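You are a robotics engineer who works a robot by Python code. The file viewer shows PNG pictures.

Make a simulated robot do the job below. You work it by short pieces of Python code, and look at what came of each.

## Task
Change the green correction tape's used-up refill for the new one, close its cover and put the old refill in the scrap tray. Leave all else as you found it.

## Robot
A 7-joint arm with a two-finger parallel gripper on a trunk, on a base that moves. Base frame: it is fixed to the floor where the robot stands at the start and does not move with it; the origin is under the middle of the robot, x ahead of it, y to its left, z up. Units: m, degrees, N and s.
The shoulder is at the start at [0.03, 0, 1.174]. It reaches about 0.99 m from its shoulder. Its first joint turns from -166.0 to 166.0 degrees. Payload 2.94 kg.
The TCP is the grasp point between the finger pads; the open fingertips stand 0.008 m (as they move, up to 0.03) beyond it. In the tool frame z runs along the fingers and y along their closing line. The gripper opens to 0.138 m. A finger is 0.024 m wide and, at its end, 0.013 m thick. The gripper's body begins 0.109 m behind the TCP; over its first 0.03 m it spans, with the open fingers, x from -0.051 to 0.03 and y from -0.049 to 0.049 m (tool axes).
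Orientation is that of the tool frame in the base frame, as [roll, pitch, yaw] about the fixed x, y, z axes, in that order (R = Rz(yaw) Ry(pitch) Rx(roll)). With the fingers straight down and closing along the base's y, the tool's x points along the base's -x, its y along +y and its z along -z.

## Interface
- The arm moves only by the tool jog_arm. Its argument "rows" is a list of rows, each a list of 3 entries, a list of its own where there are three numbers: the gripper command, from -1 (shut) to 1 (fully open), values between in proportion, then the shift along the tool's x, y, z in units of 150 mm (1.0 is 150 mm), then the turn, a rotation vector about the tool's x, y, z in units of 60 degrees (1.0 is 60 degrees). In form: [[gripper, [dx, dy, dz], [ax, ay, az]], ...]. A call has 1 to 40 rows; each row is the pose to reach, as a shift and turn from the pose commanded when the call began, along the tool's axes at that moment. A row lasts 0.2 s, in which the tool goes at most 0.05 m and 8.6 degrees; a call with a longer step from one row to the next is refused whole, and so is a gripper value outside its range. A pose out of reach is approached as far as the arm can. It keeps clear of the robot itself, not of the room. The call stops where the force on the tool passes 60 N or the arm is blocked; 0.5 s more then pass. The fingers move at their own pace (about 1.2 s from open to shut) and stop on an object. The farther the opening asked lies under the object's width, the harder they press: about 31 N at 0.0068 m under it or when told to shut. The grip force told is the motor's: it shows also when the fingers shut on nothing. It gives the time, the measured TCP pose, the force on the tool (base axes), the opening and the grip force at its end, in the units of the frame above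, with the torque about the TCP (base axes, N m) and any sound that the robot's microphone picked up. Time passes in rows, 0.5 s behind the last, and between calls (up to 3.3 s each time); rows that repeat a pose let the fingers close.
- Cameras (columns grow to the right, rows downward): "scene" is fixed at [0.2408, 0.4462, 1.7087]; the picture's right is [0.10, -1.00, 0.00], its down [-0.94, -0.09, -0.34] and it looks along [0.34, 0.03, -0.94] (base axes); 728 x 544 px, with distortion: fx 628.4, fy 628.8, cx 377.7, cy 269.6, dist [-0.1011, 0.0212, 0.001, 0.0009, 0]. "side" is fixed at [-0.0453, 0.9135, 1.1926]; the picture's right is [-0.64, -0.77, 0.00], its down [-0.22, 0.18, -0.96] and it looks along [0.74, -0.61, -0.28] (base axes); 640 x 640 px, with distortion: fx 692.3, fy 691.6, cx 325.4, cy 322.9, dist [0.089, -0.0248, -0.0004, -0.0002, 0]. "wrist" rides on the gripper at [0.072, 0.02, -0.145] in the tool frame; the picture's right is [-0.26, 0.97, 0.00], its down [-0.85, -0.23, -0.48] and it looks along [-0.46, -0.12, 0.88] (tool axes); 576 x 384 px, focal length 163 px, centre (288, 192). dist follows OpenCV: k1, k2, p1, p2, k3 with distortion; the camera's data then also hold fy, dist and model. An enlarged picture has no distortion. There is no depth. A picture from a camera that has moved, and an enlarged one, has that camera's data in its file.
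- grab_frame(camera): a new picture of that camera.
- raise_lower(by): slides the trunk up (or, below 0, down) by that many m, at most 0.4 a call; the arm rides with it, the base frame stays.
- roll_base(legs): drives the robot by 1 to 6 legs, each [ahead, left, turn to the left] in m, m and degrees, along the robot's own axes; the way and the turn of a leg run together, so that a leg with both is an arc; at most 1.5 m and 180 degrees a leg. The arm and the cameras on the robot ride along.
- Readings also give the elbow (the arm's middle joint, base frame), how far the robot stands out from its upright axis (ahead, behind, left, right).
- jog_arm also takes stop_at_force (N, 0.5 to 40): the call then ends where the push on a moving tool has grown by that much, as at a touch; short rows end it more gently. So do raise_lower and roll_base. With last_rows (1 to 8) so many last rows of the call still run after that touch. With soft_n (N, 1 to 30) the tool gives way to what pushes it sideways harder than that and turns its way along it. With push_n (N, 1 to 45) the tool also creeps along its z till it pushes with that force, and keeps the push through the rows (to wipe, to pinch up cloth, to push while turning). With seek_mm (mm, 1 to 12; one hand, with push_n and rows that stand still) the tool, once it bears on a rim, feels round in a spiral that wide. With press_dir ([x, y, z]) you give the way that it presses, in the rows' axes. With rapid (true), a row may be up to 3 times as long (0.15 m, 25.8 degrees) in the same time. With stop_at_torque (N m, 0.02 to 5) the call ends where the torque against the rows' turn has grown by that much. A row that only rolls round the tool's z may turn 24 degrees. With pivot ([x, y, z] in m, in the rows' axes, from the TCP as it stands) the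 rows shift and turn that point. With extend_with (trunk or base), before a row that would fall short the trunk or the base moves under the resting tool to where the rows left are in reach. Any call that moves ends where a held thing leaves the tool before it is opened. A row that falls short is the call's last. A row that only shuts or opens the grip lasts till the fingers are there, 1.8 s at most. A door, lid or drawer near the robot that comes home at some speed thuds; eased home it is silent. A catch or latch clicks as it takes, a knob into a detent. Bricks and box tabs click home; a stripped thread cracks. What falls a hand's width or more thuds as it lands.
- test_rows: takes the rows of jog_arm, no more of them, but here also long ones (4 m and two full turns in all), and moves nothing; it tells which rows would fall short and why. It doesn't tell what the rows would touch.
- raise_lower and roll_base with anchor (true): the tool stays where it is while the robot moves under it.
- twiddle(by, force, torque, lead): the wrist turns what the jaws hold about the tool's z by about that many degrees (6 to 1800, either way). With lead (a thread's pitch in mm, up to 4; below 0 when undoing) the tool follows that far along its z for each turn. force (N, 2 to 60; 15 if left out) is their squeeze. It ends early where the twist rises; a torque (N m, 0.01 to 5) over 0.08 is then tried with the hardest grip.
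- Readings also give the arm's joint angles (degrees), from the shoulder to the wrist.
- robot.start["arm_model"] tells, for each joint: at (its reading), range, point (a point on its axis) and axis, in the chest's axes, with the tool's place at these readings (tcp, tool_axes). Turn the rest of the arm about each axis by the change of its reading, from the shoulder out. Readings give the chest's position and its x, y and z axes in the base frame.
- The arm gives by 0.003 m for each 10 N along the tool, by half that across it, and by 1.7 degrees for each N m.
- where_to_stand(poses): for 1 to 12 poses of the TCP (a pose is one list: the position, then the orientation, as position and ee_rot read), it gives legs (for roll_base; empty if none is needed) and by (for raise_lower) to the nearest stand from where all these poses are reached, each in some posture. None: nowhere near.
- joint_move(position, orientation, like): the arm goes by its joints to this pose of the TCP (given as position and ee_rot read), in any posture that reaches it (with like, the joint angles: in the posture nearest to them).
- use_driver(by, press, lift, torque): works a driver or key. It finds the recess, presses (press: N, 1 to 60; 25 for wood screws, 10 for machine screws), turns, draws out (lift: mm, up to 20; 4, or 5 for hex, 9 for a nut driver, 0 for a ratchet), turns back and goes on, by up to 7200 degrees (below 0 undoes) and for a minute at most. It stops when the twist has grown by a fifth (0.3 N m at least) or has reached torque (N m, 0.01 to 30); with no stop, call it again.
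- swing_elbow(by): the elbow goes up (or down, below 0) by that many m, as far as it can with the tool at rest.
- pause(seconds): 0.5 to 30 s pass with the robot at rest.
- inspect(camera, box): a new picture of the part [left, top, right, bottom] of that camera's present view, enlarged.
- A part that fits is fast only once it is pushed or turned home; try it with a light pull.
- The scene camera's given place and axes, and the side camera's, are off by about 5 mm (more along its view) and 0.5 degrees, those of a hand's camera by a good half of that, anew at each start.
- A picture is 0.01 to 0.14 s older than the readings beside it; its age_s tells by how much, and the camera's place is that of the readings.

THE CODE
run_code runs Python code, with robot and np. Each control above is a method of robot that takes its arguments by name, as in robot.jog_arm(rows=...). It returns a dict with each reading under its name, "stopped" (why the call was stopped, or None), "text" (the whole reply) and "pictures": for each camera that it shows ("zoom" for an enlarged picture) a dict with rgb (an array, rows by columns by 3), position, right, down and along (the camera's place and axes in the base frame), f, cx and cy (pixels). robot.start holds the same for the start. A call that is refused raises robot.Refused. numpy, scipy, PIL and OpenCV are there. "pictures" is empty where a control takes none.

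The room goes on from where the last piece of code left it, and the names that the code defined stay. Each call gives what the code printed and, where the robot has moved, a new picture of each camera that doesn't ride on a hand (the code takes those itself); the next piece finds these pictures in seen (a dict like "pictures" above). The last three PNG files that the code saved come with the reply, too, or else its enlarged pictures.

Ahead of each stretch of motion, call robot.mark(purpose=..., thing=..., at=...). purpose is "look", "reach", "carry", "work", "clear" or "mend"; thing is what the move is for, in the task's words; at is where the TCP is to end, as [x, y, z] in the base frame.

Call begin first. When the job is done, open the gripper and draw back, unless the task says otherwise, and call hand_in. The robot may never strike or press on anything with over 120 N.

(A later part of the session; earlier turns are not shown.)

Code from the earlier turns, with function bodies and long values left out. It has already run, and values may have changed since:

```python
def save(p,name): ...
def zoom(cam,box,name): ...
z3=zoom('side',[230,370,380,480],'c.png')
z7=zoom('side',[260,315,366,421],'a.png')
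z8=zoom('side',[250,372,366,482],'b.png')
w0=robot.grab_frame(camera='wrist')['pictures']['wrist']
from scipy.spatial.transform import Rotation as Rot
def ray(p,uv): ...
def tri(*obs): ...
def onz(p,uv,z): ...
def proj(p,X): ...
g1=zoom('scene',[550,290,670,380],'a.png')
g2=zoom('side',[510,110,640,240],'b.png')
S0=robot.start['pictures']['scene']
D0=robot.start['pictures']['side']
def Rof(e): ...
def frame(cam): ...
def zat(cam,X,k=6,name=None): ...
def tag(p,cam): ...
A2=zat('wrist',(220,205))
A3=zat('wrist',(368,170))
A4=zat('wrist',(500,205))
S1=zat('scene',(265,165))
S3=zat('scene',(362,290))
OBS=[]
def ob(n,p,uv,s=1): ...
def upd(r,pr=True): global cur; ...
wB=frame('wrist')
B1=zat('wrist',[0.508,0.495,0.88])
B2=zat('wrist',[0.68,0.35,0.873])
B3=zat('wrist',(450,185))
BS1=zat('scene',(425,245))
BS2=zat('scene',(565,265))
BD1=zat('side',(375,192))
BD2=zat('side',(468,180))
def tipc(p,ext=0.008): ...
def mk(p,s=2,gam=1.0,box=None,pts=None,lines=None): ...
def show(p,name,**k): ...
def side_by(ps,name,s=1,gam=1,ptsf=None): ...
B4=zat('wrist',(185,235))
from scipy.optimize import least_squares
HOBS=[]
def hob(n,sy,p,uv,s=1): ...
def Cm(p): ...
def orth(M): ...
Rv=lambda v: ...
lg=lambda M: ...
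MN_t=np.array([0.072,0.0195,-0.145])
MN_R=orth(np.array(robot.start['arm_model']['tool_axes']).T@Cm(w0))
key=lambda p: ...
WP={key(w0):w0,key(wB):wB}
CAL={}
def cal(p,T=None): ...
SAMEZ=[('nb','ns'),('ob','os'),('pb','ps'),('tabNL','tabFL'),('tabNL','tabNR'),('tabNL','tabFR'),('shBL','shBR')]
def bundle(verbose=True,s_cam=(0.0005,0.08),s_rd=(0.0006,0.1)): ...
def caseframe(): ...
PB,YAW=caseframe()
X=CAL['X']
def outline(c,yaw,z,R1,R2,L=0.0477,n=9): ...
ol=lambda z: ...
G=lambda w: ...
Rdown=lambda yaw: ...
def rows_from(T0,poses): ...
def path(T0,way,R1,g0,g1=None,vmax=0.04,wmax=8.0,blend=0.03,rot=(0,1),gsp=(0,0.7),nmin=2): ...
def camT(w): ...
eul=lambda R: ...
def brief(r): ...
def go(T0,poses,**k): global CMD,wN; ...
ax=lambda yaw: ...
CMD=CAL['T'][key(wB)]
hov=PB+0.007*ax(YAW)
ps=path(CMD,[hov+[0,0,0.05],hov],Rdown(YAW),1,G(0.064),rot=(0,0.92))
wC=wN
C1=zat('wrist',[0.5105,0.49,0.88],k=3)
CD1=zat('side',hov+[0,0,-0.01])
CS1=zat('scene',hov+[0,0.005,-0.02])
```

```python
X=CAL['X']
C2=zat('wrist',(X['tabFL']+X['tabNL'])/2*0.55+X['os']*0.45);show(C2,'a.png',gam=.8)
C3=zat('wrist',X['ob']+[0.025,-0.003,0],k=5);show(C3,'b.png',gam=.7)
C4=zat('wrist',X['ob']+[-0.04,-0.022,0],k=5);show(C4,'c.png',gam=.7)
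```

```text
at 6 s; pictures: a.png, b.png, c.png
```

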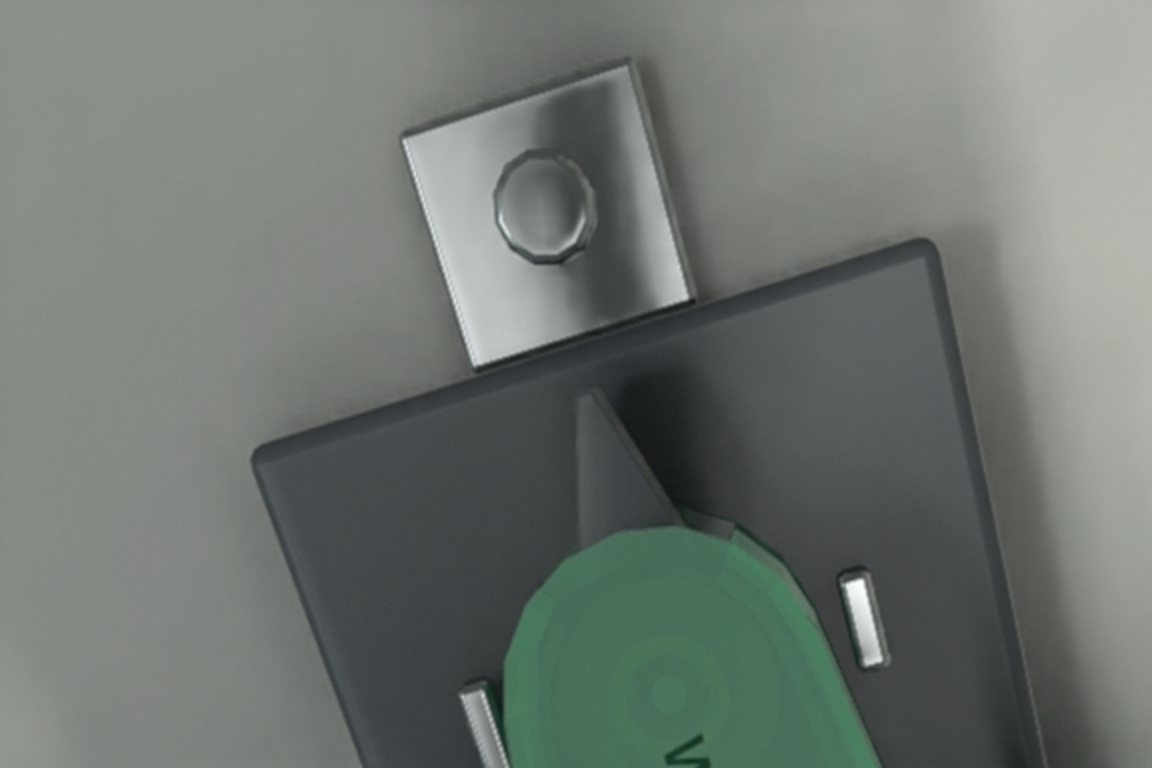

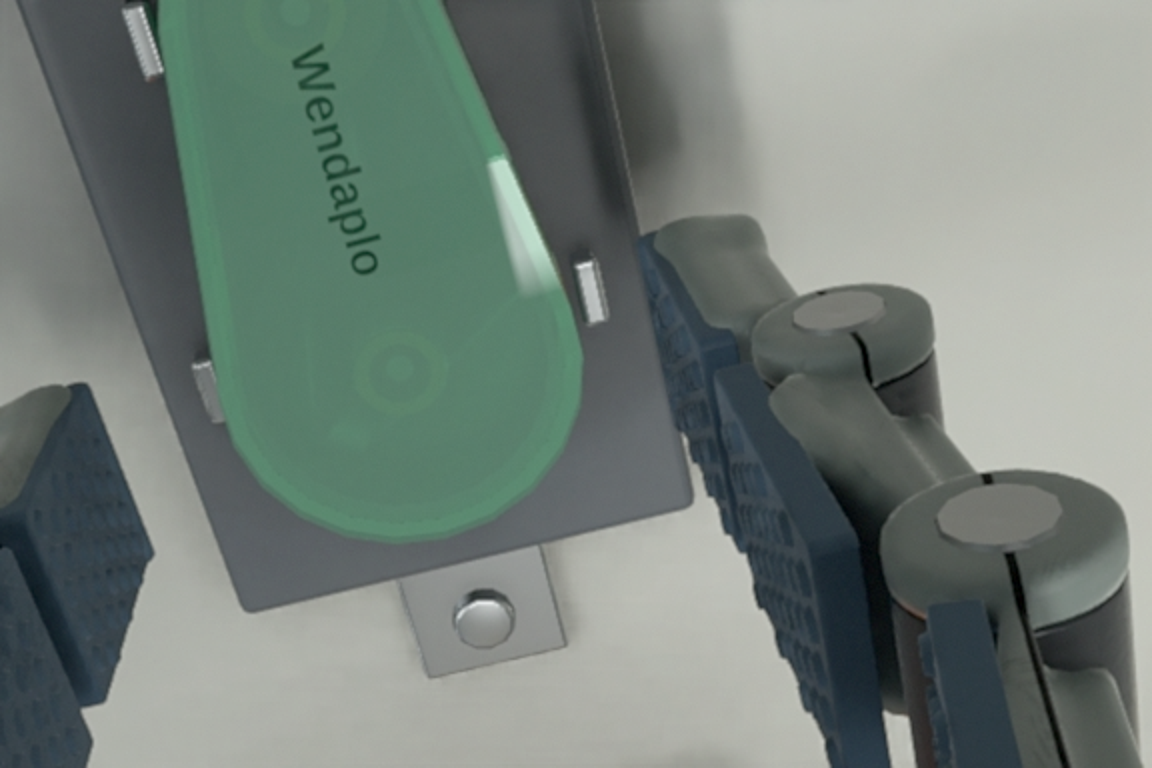

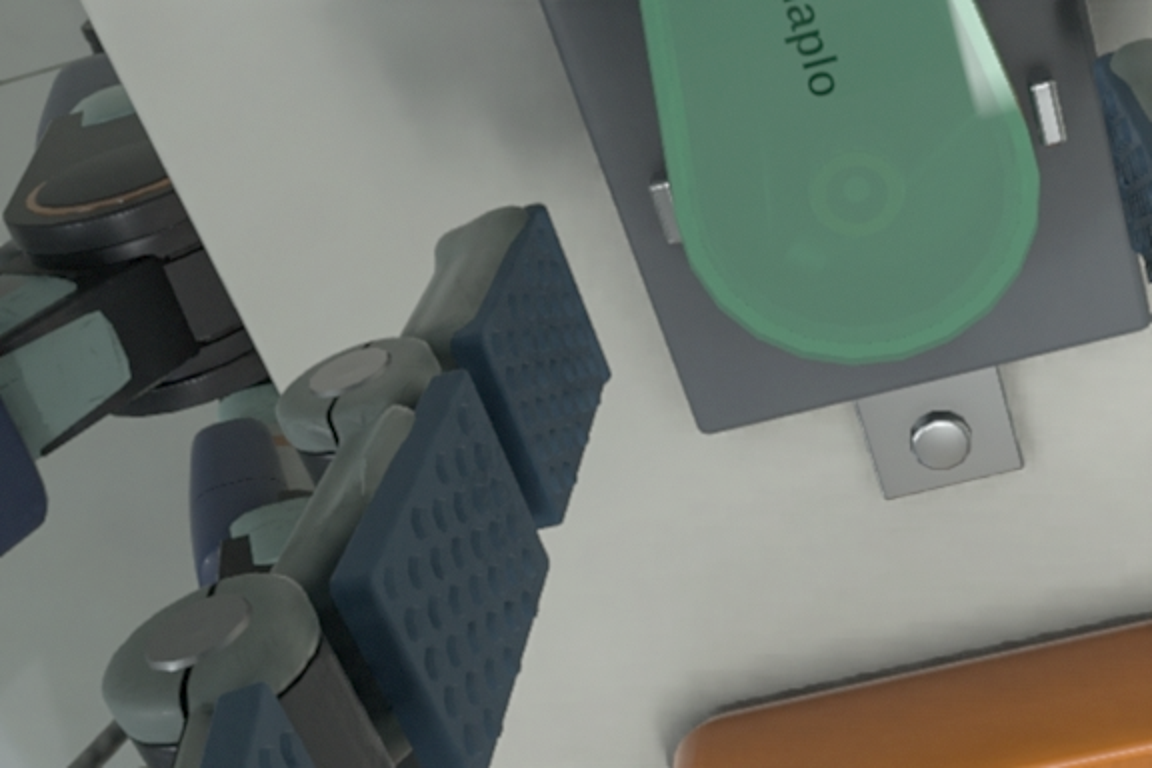

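```python
show(wC,'a.png')
C5=zat('wrist',(X['shBL']+X['shP'])/2,k=4);show(C5,'b.png',gam=.8)
C6=zat('wrist',X['nb'],k=6);show(C6,'c.png',gam=.8)
```

```text
at 6 s; pictures: a.png, b.png, c.png
```

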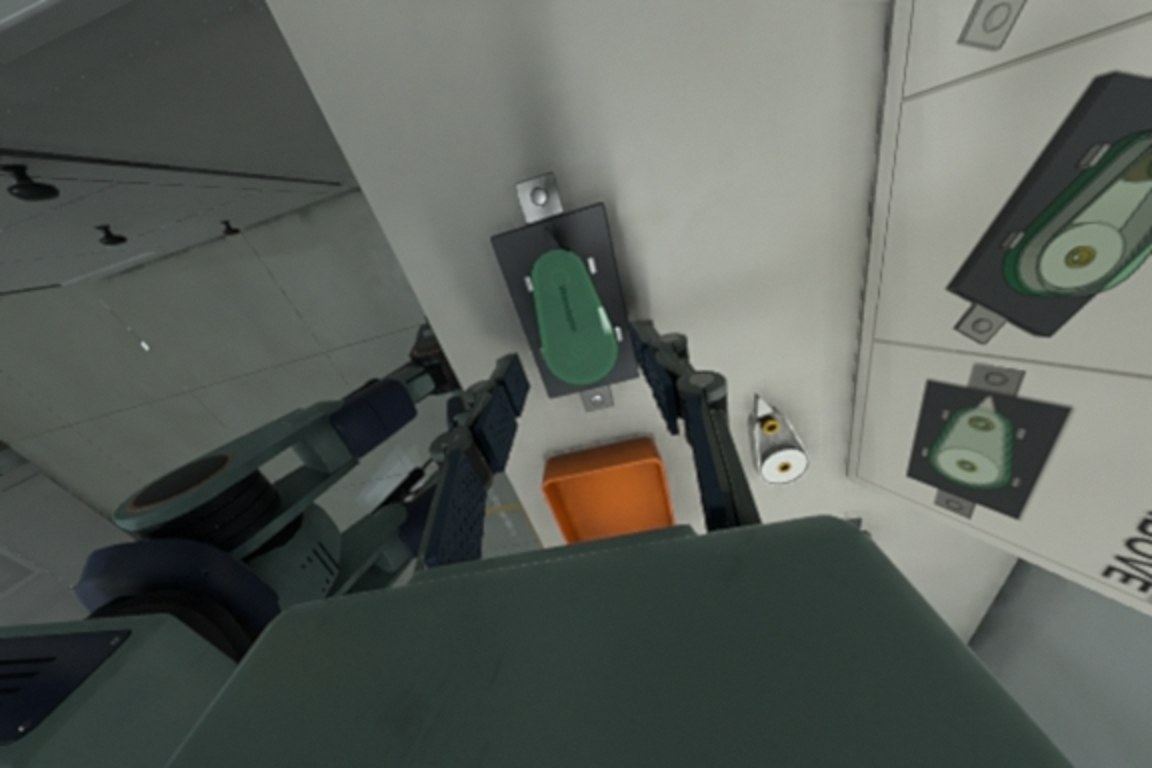

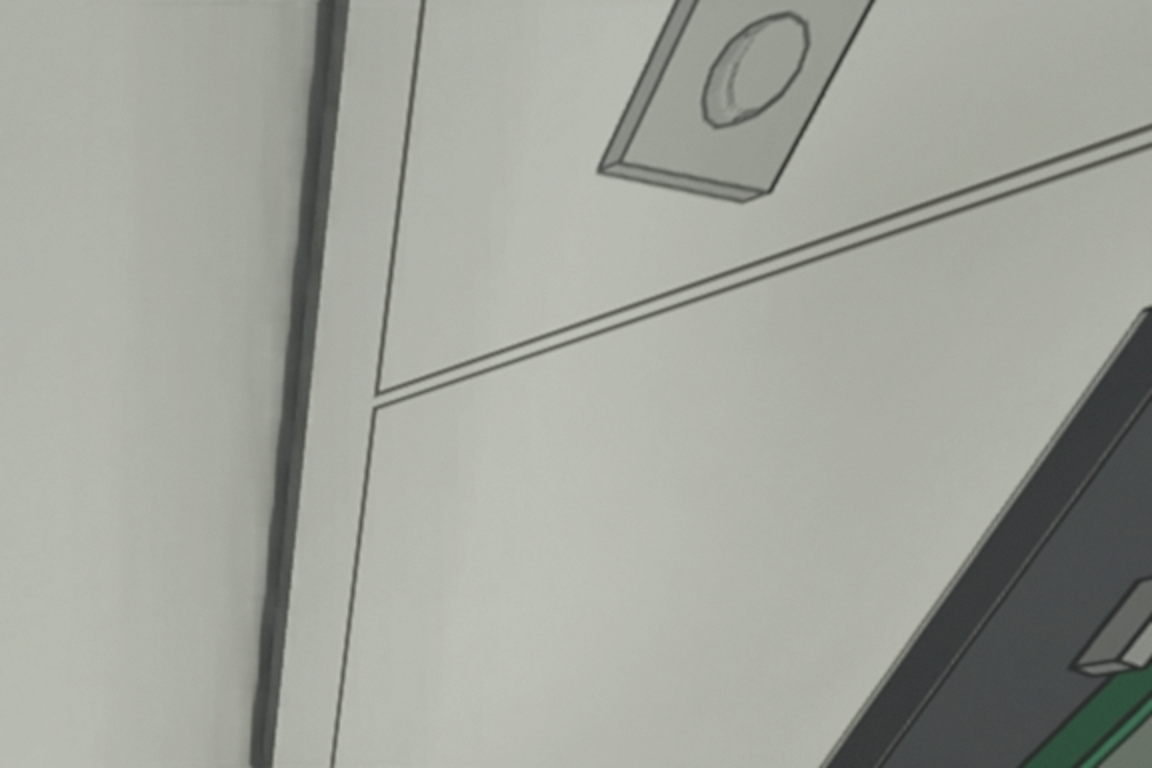

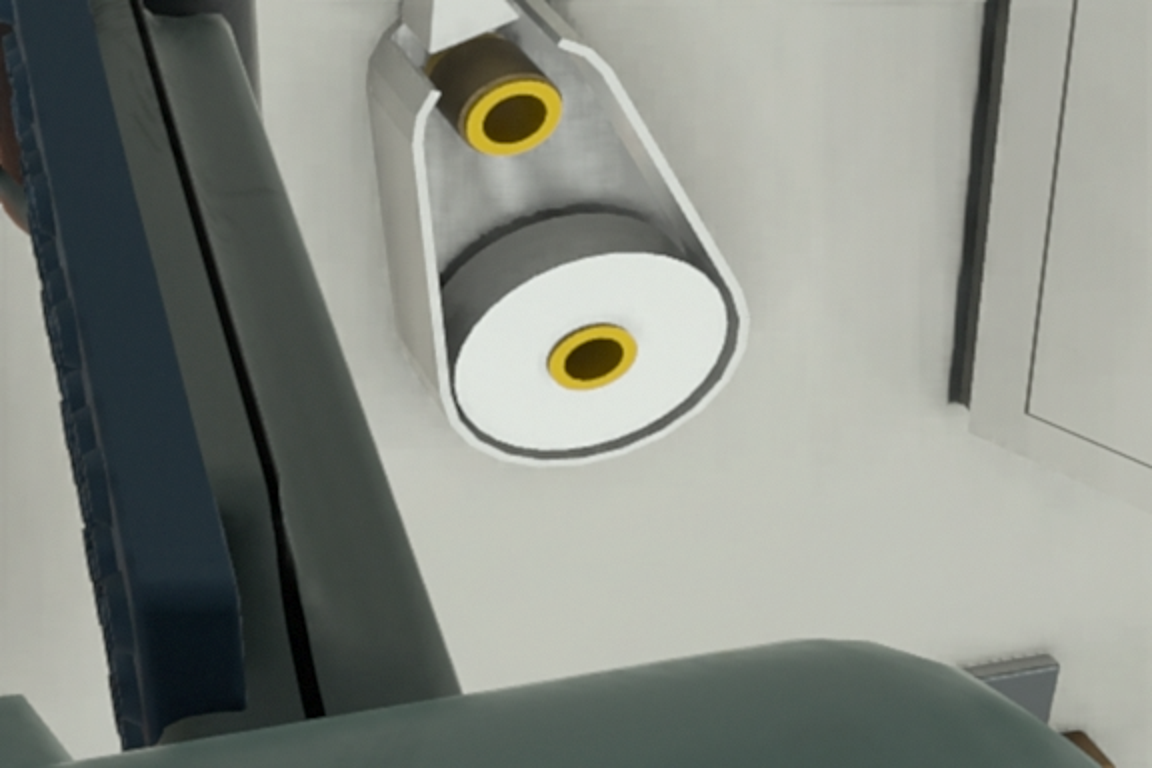

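```python
WP[key(wC)]=wC
ob('tabNL',C2,(401,139),2);ob('tabFL',C2,(630,63),2);ob('ps',C2,(668.5,694),2)
ob('pb',C3,(400,369.5),2);ob('ob',C3,(400.5,372),2);ob('tabNR',C3,(430,677),2);ob('tabFR',C3,(566,645),2)
ob('nb',C6,(592.5,357),2);ob('ns',C6,(513.5,118),2);ob('shBR',C6,(1028,413),2)
ob('sh4',C5,(377,395),2);ob('sh4',S1,(978.5,473),1.5);ob('sh4',A4,(39,476),2)
hob('lo',1,C3,(839,310),2);hob('up',1,C3,(999.5,515),2);hob('lo',-1,C4,(349,371),2);hob('up',-1,C4,(198,629),2)
hob('tipP',-1,C4,(543,204),2);hob('tipM',-1,C4,(611,375),2);hob('tipP',1,C3,(637,238),2)
hob('lo',1,CD1,(153,281),1.5);hob('lo',-1,CD1,(710,455),1.5);hob('up',-1,CD1,(718,124),1.5);hob('tipP',1,CD1,(239,583),1.5);hob('tipM',1,CD1,(376,529),1.5)
OBS[:]=[o for o in OBS if not (o[1] is z8 and o[0] in('os','tabNR'))]
ob('os',z8,(60+279/2,130+326/2))
bundle()
PB,YAW=caseframe();X=CAL['X'];print(PB,YAW,[ (np.degrees(np.arctan2(*(X[a]-X[b])[1::-1])),np.linalg.norm(X[a]-X[b])) for a,b in [('os','ob'),('ps','pb'),('ns','nb')]])
zh=X['ob'][2];zn=X['nb'][2]
ol=lambda z:outline(PB,YAW,z,0.0238,0.0157)
show(z8,'b.png',s=2,gam=.6,box=(60,130,560,450),pts=[proj(cal(z8),q) for z in(zh+0.0032,zh-0.0078) for q in ol(z)])
show(z7,'c.png',s=3,gam=.8,box=(160,200,480,430),pts=[proj(cal(z7),q) for z in(zn-0.0005,zn-0.0135) for q in outline(X['nb'],112.3,z,0.0205,0.0125)])
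```

```text
ps scene [-1.4001 -0.2095]
tipP -1 side [-3.8123 -2.8482]
tipP 1 scene [-2.9332  1.3496]
pose [0.3889 0.1905 1.089 ] vs read [-0.49 -0.42  0.16] [0.11 0.01 0.08] vs cam [-0.69  0.15  0.67] [-0.02 -0.01  0.06]
pose [0.4768 0.3525 1.0889] vs read [ 1.46  0.06 -0.71] [-0.01 -0.05  0.04] vs cam [ 0.51  1.3  -0.35] [ 0.02 -0.05  0.02]
pose [0.5133 0.4772 0.936 ] vs read [-0.49 -0.72 -0.35] [0.01 0.01 0.02] vs cam [ 0.13 -0.3   0.42] [-0.01  0.04 -0.07]
cost 39.215030265132285 scene [-0.9565 -2.6935 -5.1486] [-0.0959 -0.0981 -0.2582] side [-1.6839  3.327  -2.4026] [-0.1979 -0.2698  0.1645] 
wrist [ 2.5291  0.476  -0.8206] [ 0.118  -0.2068  0.3006] sd [0.3357 0.191  0.7771] [0.0485 0.0649 0.0501]
nb [0.6752 0.3385 0.873 ] [0.54 0.42 0.89]
ns [0.6571 0.3829 0.8731] [0.5  0.41 0.89]
ob [0.5149 0.4703 0.8827] [0.37 0.41 0.84]
os [0.5076 0.5176 0.8829] [0.39 0.47 0.84]
pb [0.5149 0.4701 0.8811] [0.38 0.41 0.87]
ps [0.5076 0.5177 0.881 ] [0.38 0.46 0.87]
sh4 [0.6892 0.5811 0.8714] [0.64 0.6  0.98]
shBL [0.6633 0.7113 0.8713] [0.63 0.77 0.93]
shBR [0.7416 0.318  0.8713] [0.66 0.48 0.93]
shP [0.687  0.618  0.8801] [0.62 0.64 0.93]
tabFL [0.5109 0.5721 0.8619] [0.41 0.53 0.86]
tabFR [0.5355 0.4112 0.8618] [0.4  0.39 0.86]
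tabNL [0.4881 0.5686 0.8618] [0.4  0.52 0.85]
tabNR [0.5129 0.4077 0.8618] [0.39 0.38 0.86]
[ 0.0135  0.0136  0.0146 -0.0367 -0.0766  0.012 ] {0.064: array([0.0325, 0.0284]), 0.138: array([0.0693, 0.0079])}
[0.5149 0.4701 0.8811] 98.71845124957845 [(np.float64(98.70002040165481), np.float64(0.04787826151451451)), (np.float64(98.7472071340044), np.float64(0.04816523571879562)), (np.float64(112.28664935938917), np.float64(0.047963552844750235))]
at 6 s; pictures: b.png, c.png
```

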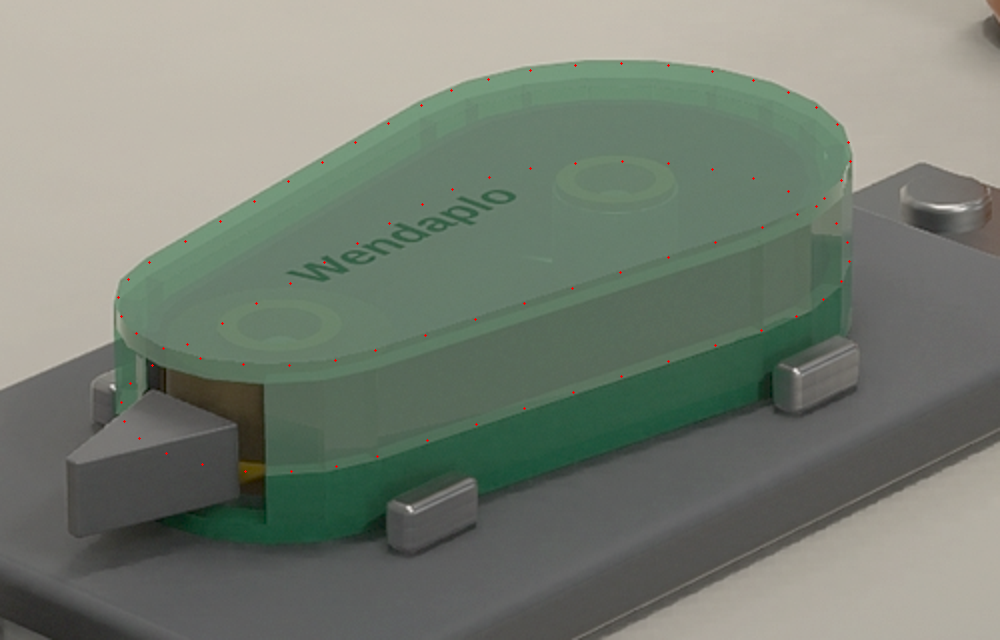

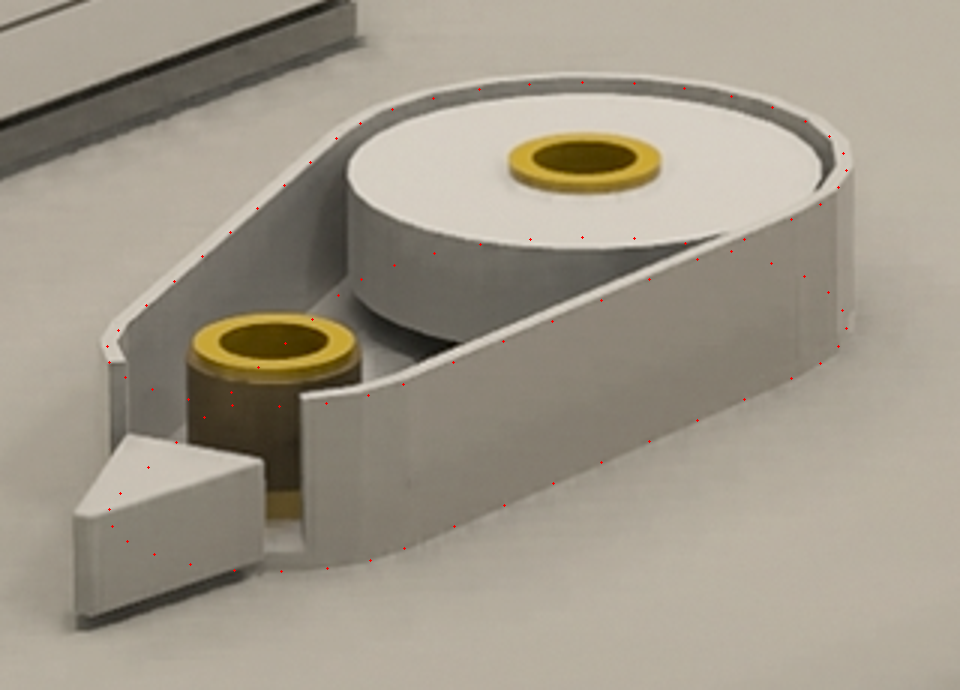

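```python
T0=CAL['T'][key(wC)]
gc=PB+0.007*ax(YAW);gc[2]=0.9070
ps=path(T0,[gc],Rdown(YAW),G(0.064),G(0.060),vmax=0.012)
ps+=[(G(0.052),gc,Rdown(YAW)),(G(0.036),gc,Rdown(YAW))]
robot.mark(purpose='reach',thing="green correction tape's cover",at=gc.tolist())
go(T0,ps);wD=wN
E1=zat('wrist',[0.5105,0.492,0.88],k=2.5);show(E1,'a.png',gam=.8)
ED1=zat('side',[0.511,0.49,0.885]);show(ED1,'b.png',s=1.5,gam=.6)
```

```text
clock: 7.5
position: [0.5133, 0.4766, 0.907]
ee_rot: [179.8, 0.1, 98.6]
ft_force: [1.1, 0.2, -0.6]
mean force: [0.65, 0.07, -0.07]
wrist_torque: [0.0, -0.01, 0.01]
grip_width: 0.0478
grasp_force: 30.9
joint angles: [-44.3, 40.1, -7.6, 100.9, 7.6, 39.3, 114.1]
joints allow a turn about the tool's z of: [100.0, -340.0]
chest position: [0.0885, 0.1598, 1.1743]
rows 6 aim [0.5138 0.4771 0.907 ] [180.     0.    98.72] by cam [0.5144 0.4758 0.9077] [179.81  -0.04  98.67]
at 8 s; pictures: scene, side, a.png, b.png
```

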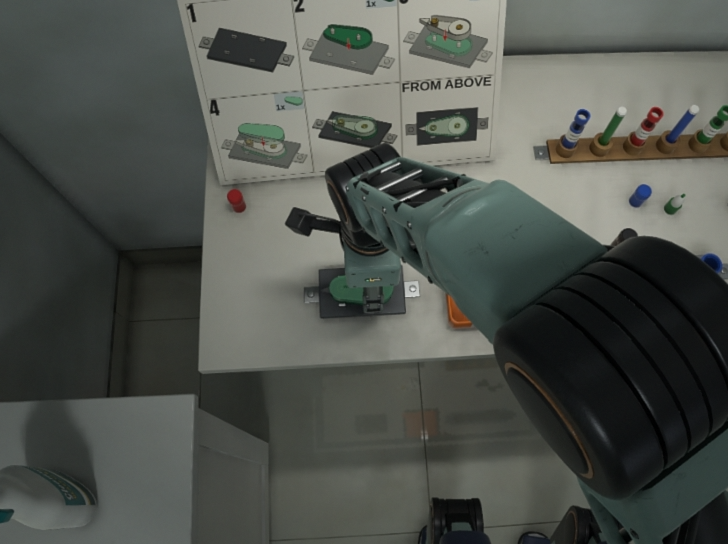

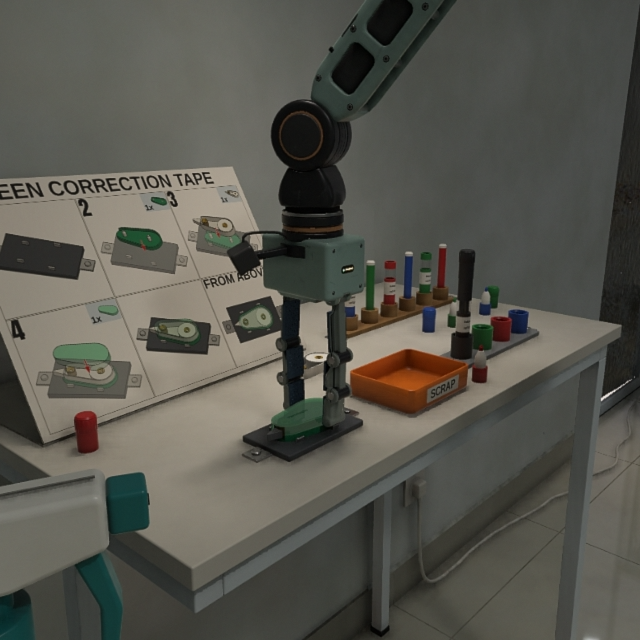

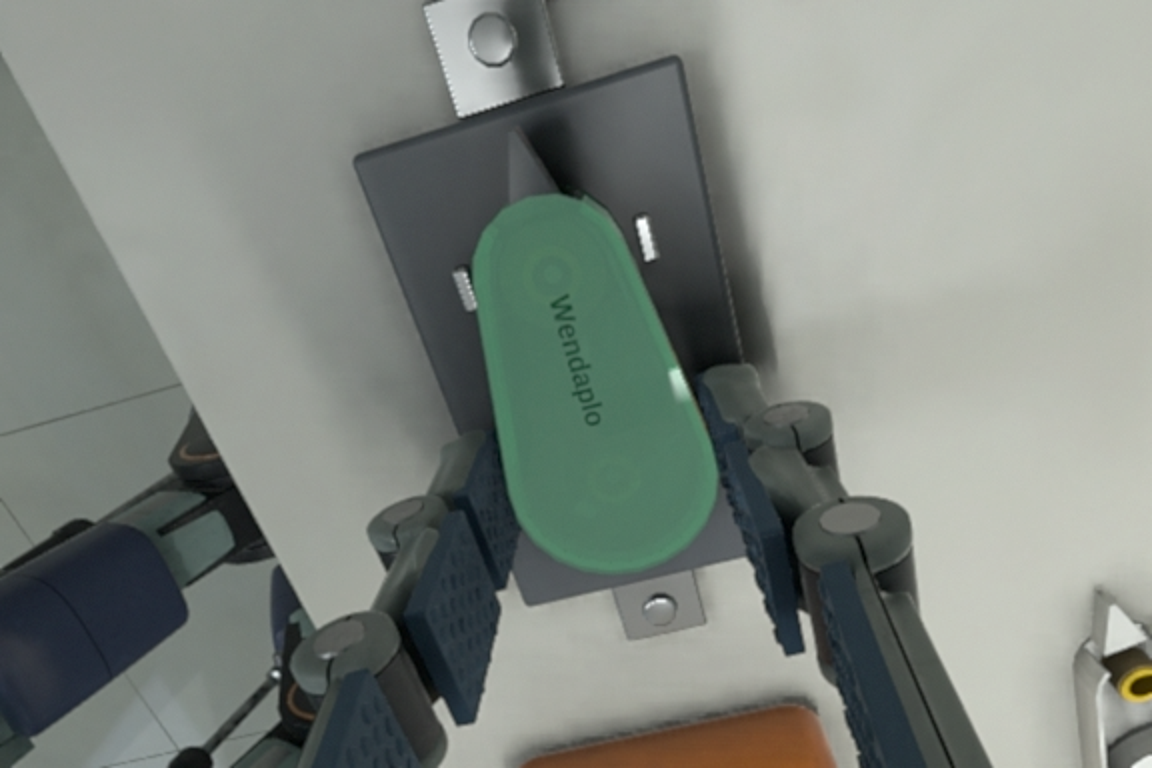

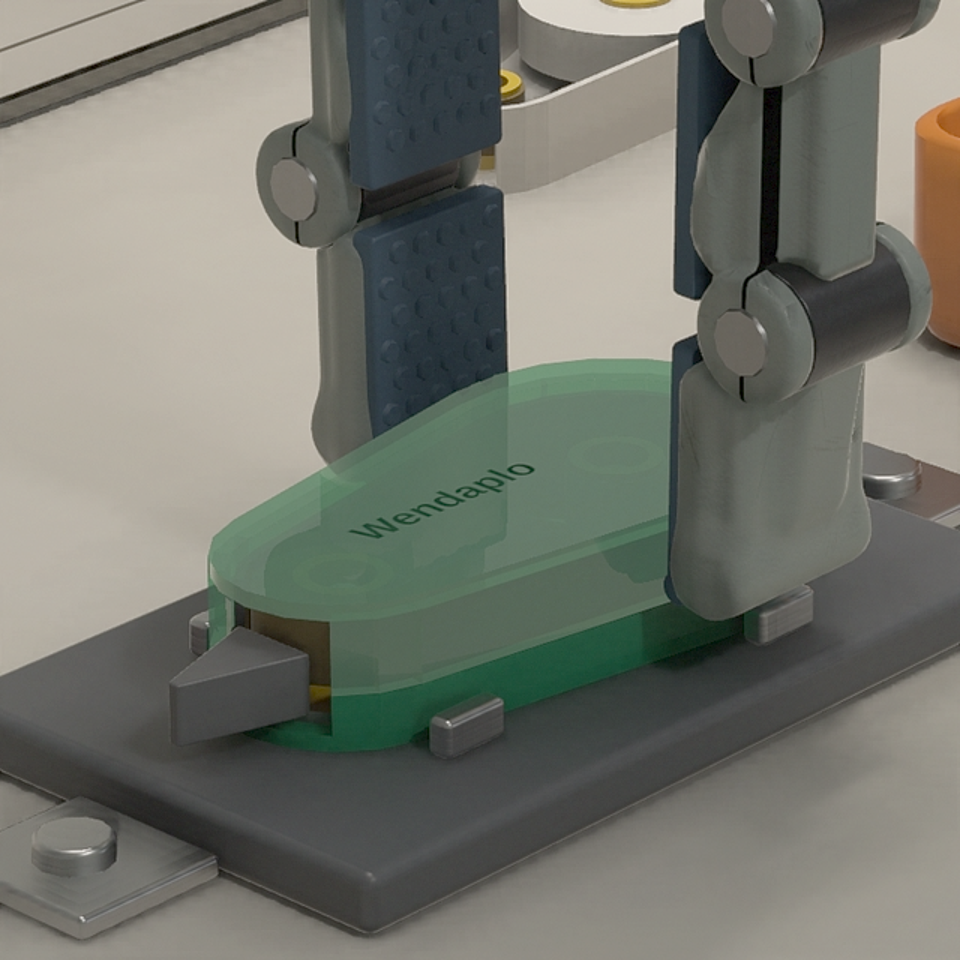

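```python
def refset():
    return dict(w=frame('wrist'),ws=zat('wrist',(280,118)),wb=zat('wrist',(292,166)),wt=zat('wrist',(265,90)),wr=zat('wrist',(298,195)),wm=zat('wrist',(286,142),k=3),
       s=zat('scene',(362,285)),d=zat('side',(305,405)))
REFC=refset()
side_by([REFC['ws'],REFC['wb']],'a.png',gam=.8,s=1.3)
GC=CMD;g=G(0.036)
ps=[(g,gc+[0,0,dz/1000],Rdown(YAW)) for dz in (1,2.5,4,6,8,11,15,20,24)]
robot.mark(purpose='work',thing="green correction tape's cover",at=ps[-1][1].tolist())
r=go(CMD,ps,stop_at_force=35)
Q=refset();side_by([Q['ws'],Q['wb']],'b.png',gam=.8,s=1.3);show(Q['d'],'c.png',s=1.5,gam=.6)
```

```text
clock: 9.7
position: [0.5141, 0.4758, 0.9317]
ee_rot: [179.9, 0.1, 98.6]
ft_force: [0.2, -0.1, 0.6]
wrist_torque: [-0.05, -0.01, 0.01]
grip_width: 0.0478
grasp_force: 30.9
joint angles: [-44.7, 37.6, -8.2, 100.6, 7.2, 42.3, 114.3]
joints allow a turn about the tool's z of: [100.0, -340.0]
chest position: [0.0884, 0.1598, 1.1743]
heard: pop
rows 9 aim [0.5138 0.4771 0.931 ] [180.     0.    98.72] by cam [0.5154 0.4768 0.9309] [179.89  -0.04  98.65]
at 10 s; pictures: scene, side, a.png, b.png, c.png
```

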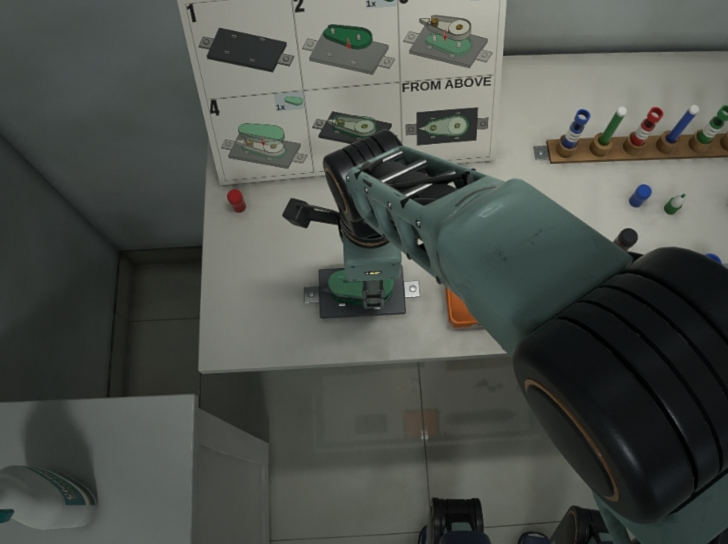

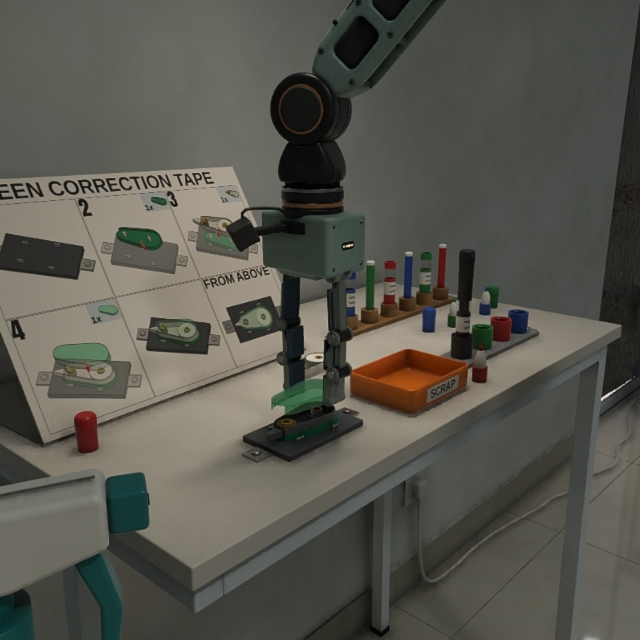

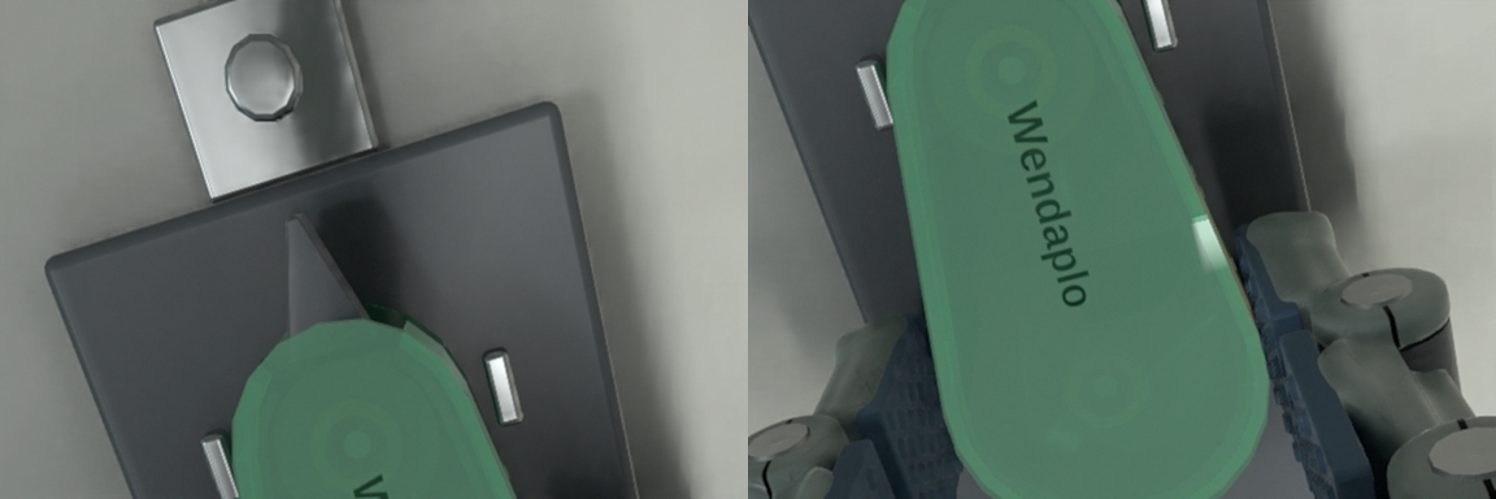

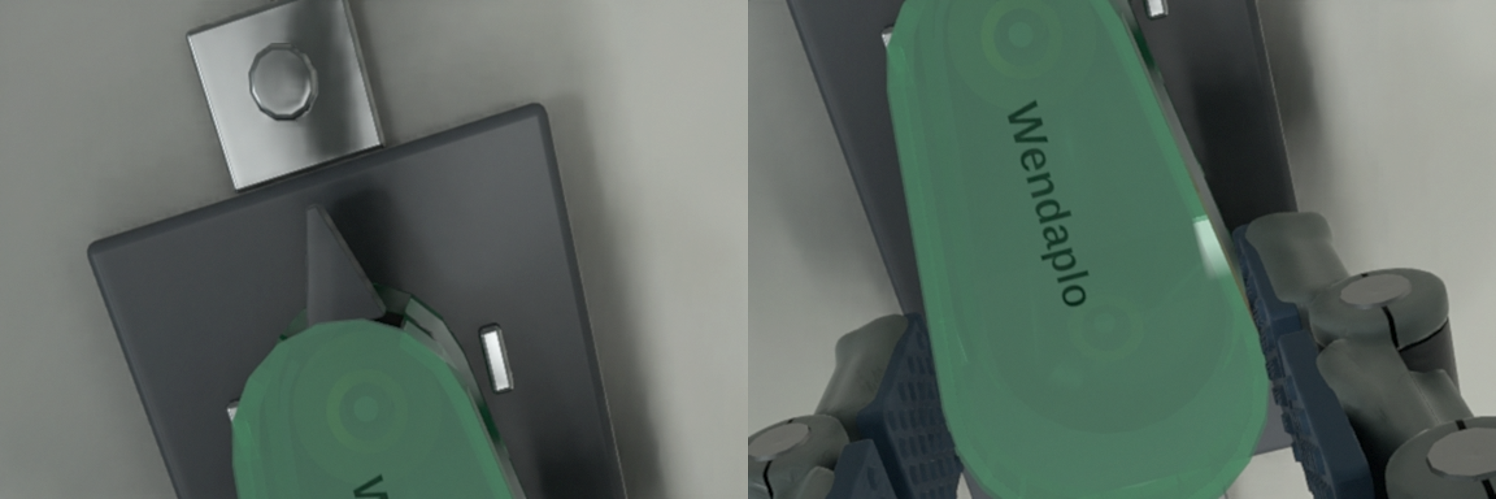

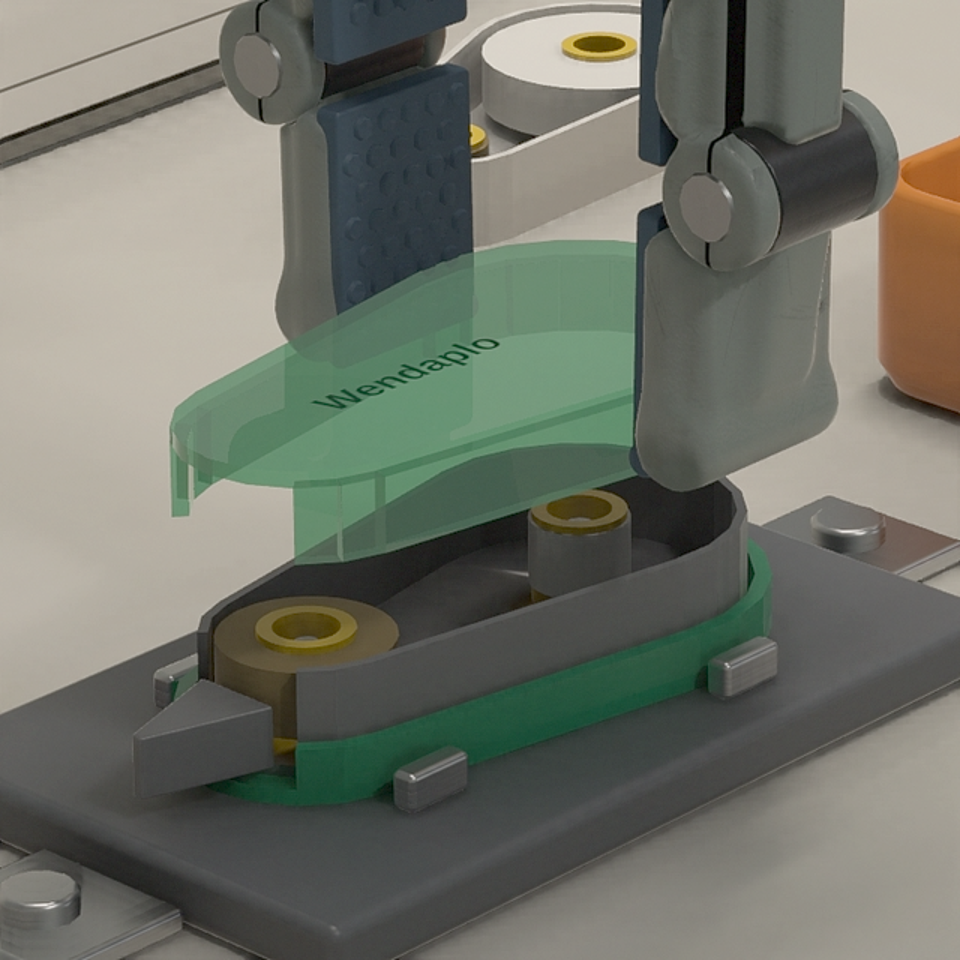

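```python
REFC24=Q
park=gc+0.095*ax(YAW-90);park[2]=0.8913
up=lambda p,z:np.array([p[0],p[1],z])
ps=path(CMD,[up(gc,0.942),up(park,0.942),up(park,0.895)],Rdown(YAW),g,vmax=0.025,blend=0.03)
ps+=[(g,up(park,0.8925),Rdown(YAW)),(g,park,Rdown(YAW))]
robot.mark(purpose='carry',thing="green correction tape's cover",at=park.tolist())
r=go(CMD,ps)
P1=zat('side',up(park,0.875)+0.015*ax(YAW));show(P1,'a.png',s=1.5,gam=.6)
P2=zat('wrist',[0.511,0.494,0.88],k=3);show(P2,'b.png',gam=.7)
P3=zat('scene',(362,285));show(P3,'c.png',s=1.5,gam=.7)
```

```text
clock: 12.0
position: [0.6082, 0.4916, 0.8917]
ee_rot: [179.9, 0.1, 98.6]
ft_force: [1.3, 0.2, 0.9]
wrist_torque: [0.02, 0.02, -0.01]
grip_width: 0.0478
grasp_force: 30.8
joint angles: [-38.9, 52.4, -8.1, 79.1, 8.3, 49.0, 110.1]
joints allow a turn about the tool's z of: [90.0, -320.0]
chest position: [0.0883, 0.1598, 1.1743]
rows 10 aim [0.6077 0.4915 0.8913] [180.     0.    98.72] by cam [0.6094 0.492  0.8918] [179.83  -0.03  98.71]
at 12 s; pictures: scene, side, a.png, b.png, c.png
```

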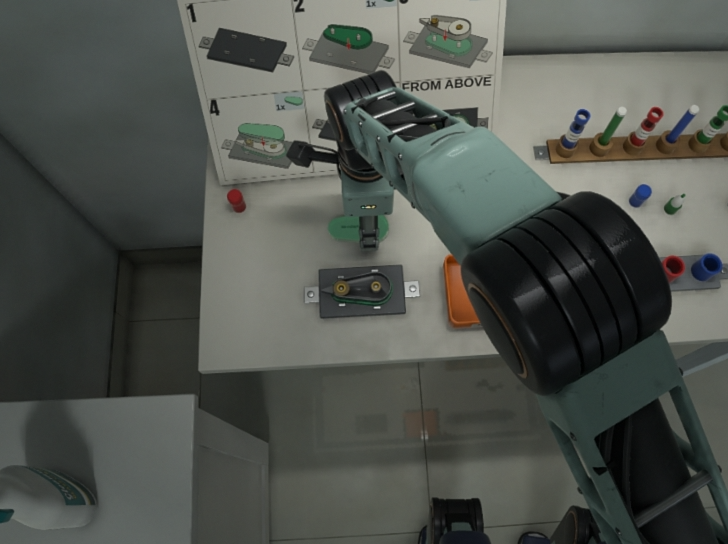

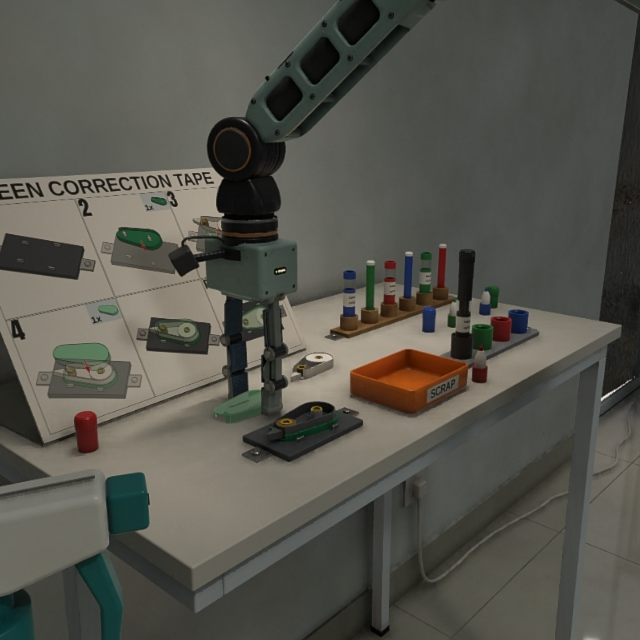

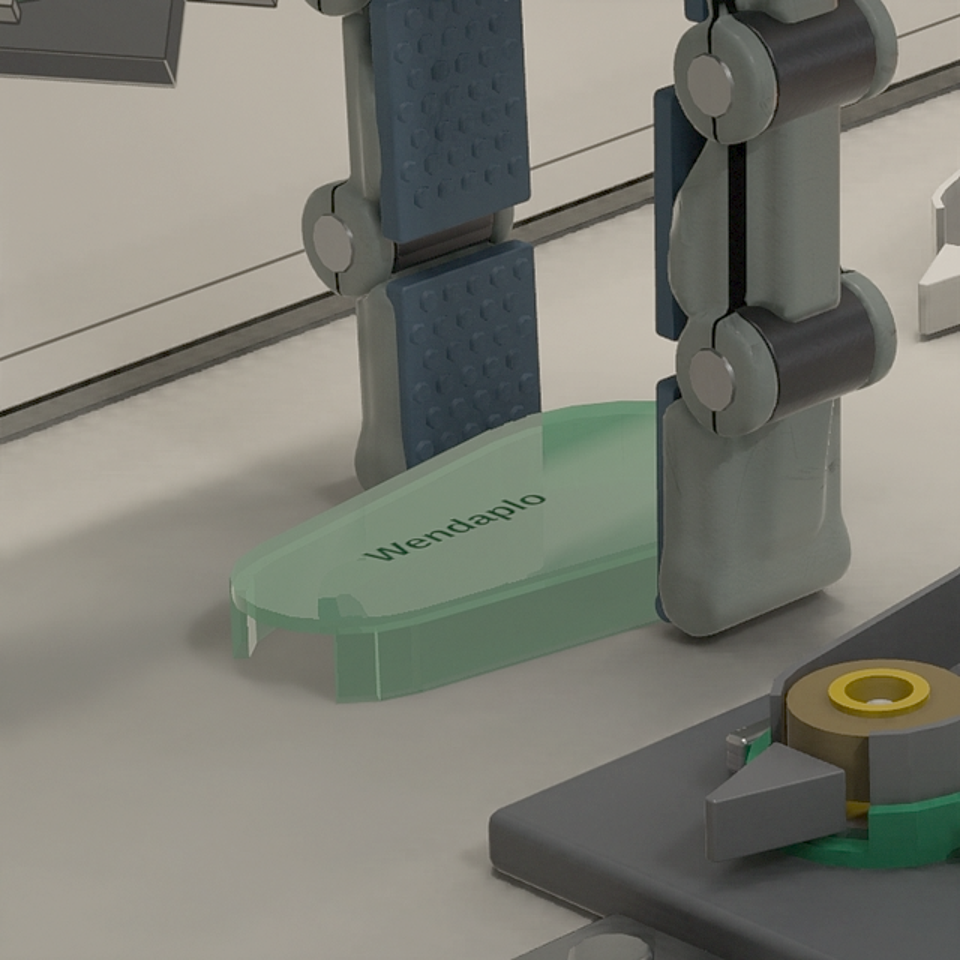

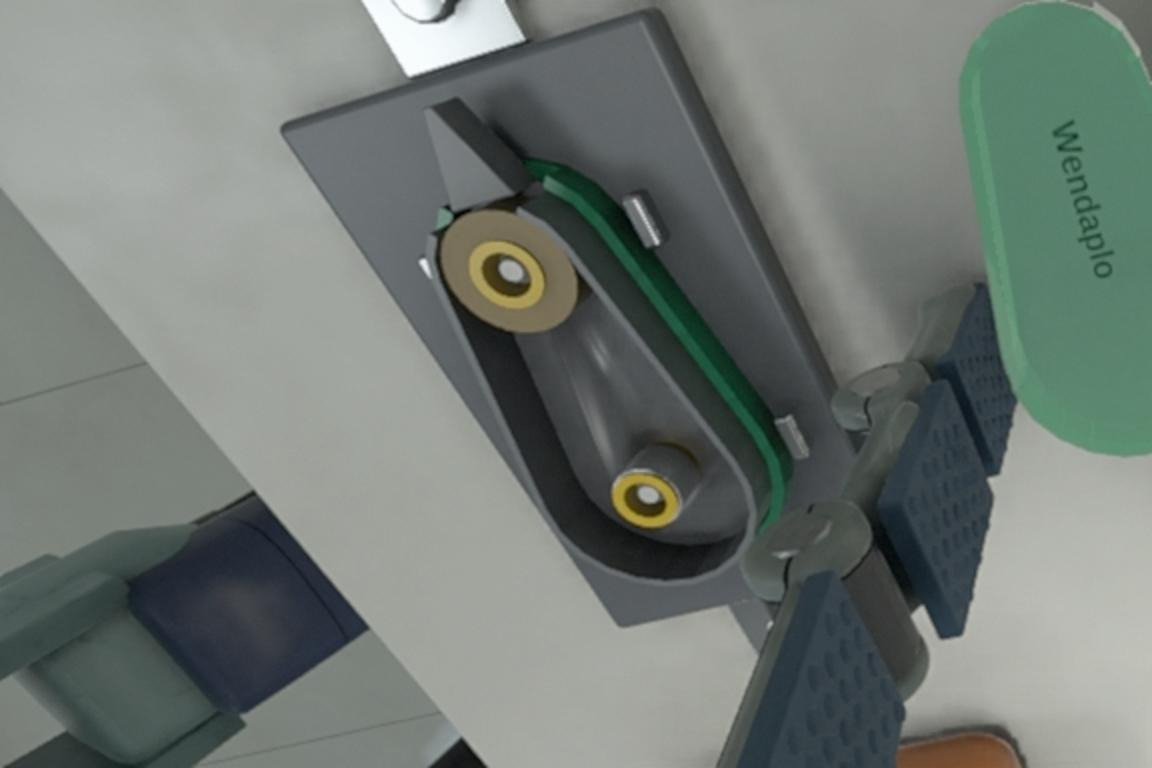

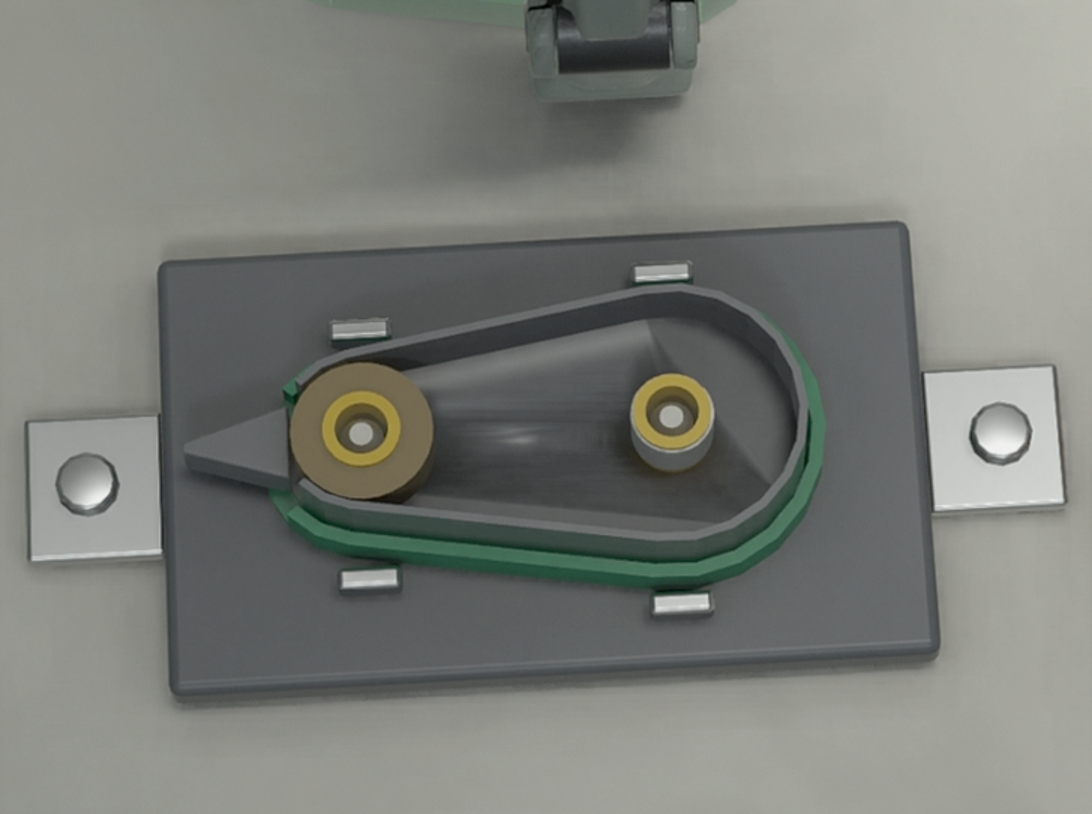

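```python
REFP=dict(ws=zat('wrist',(280,118)),wb=zat('wrist',(292,166)),d=P1,w=frame('wrist'))
h=CAL['h']
for sy,uv in ((1,(293,189)),(-1,(740,343))):
    Xp=gc+Rdown(YAW)@np.array([h[0],sy*(0.0243+h[1]),0.0298+h[3]]);print(proj(cal(ED1),Xp)-np.array(uv)/1.5)
PARK=CMD;RY=Rdown(YAW);go_=G(0.060)
ps=[(G(0.050),park,RY),(go_,park,RY)]
gr=up(gc,0.9066)
ps+=path(CMD,[up(park,0.945),up(gc,0.945),gr],RY,go_,G(0.056),vmax=0.025,blend=0.02,gsp=(0.4,0.9))
robot.mark(purpose='reach',thing="old refill",at=gr.tolist())
r=go(CMD,ps)
Q=refset();side_by([Q['ws'],Q['wb']],'b.png',gam=.8,s=1.3);show(Q['d'],'c.png',s=1.5,gam=.6)
```

```text
[-7.8216  4.084 ]
[-3.6172  4.1858]
clock: 14.9
position: [0.5146, 0.4756, 0.9065]
ee_rot: [-179.8, 0.0, 98.7]
ft_force: [0.4, 0.0, -0.2]
wrist_torque: [-0.03, 0.01, -0.02]
grip_width: 0.0574
grasp_force: 0.0
joint angles: [-44.6, 40.6, -8.3, 100.5, 8.7, 39.8, 113.0]
joints allow a turn about the tool's z of: [100.0, -340.0]
chest position: [0.0884, 0.1599, 1.1743]
rows 12 aim [0.5138 0.4771 0.9066] [180.     0.    98.72] by cam [0.5162 0.4761 0.9066] [-179.81   -0.11   98.73]
at 15 s; pictures: scene, side, b.png, c.png
```

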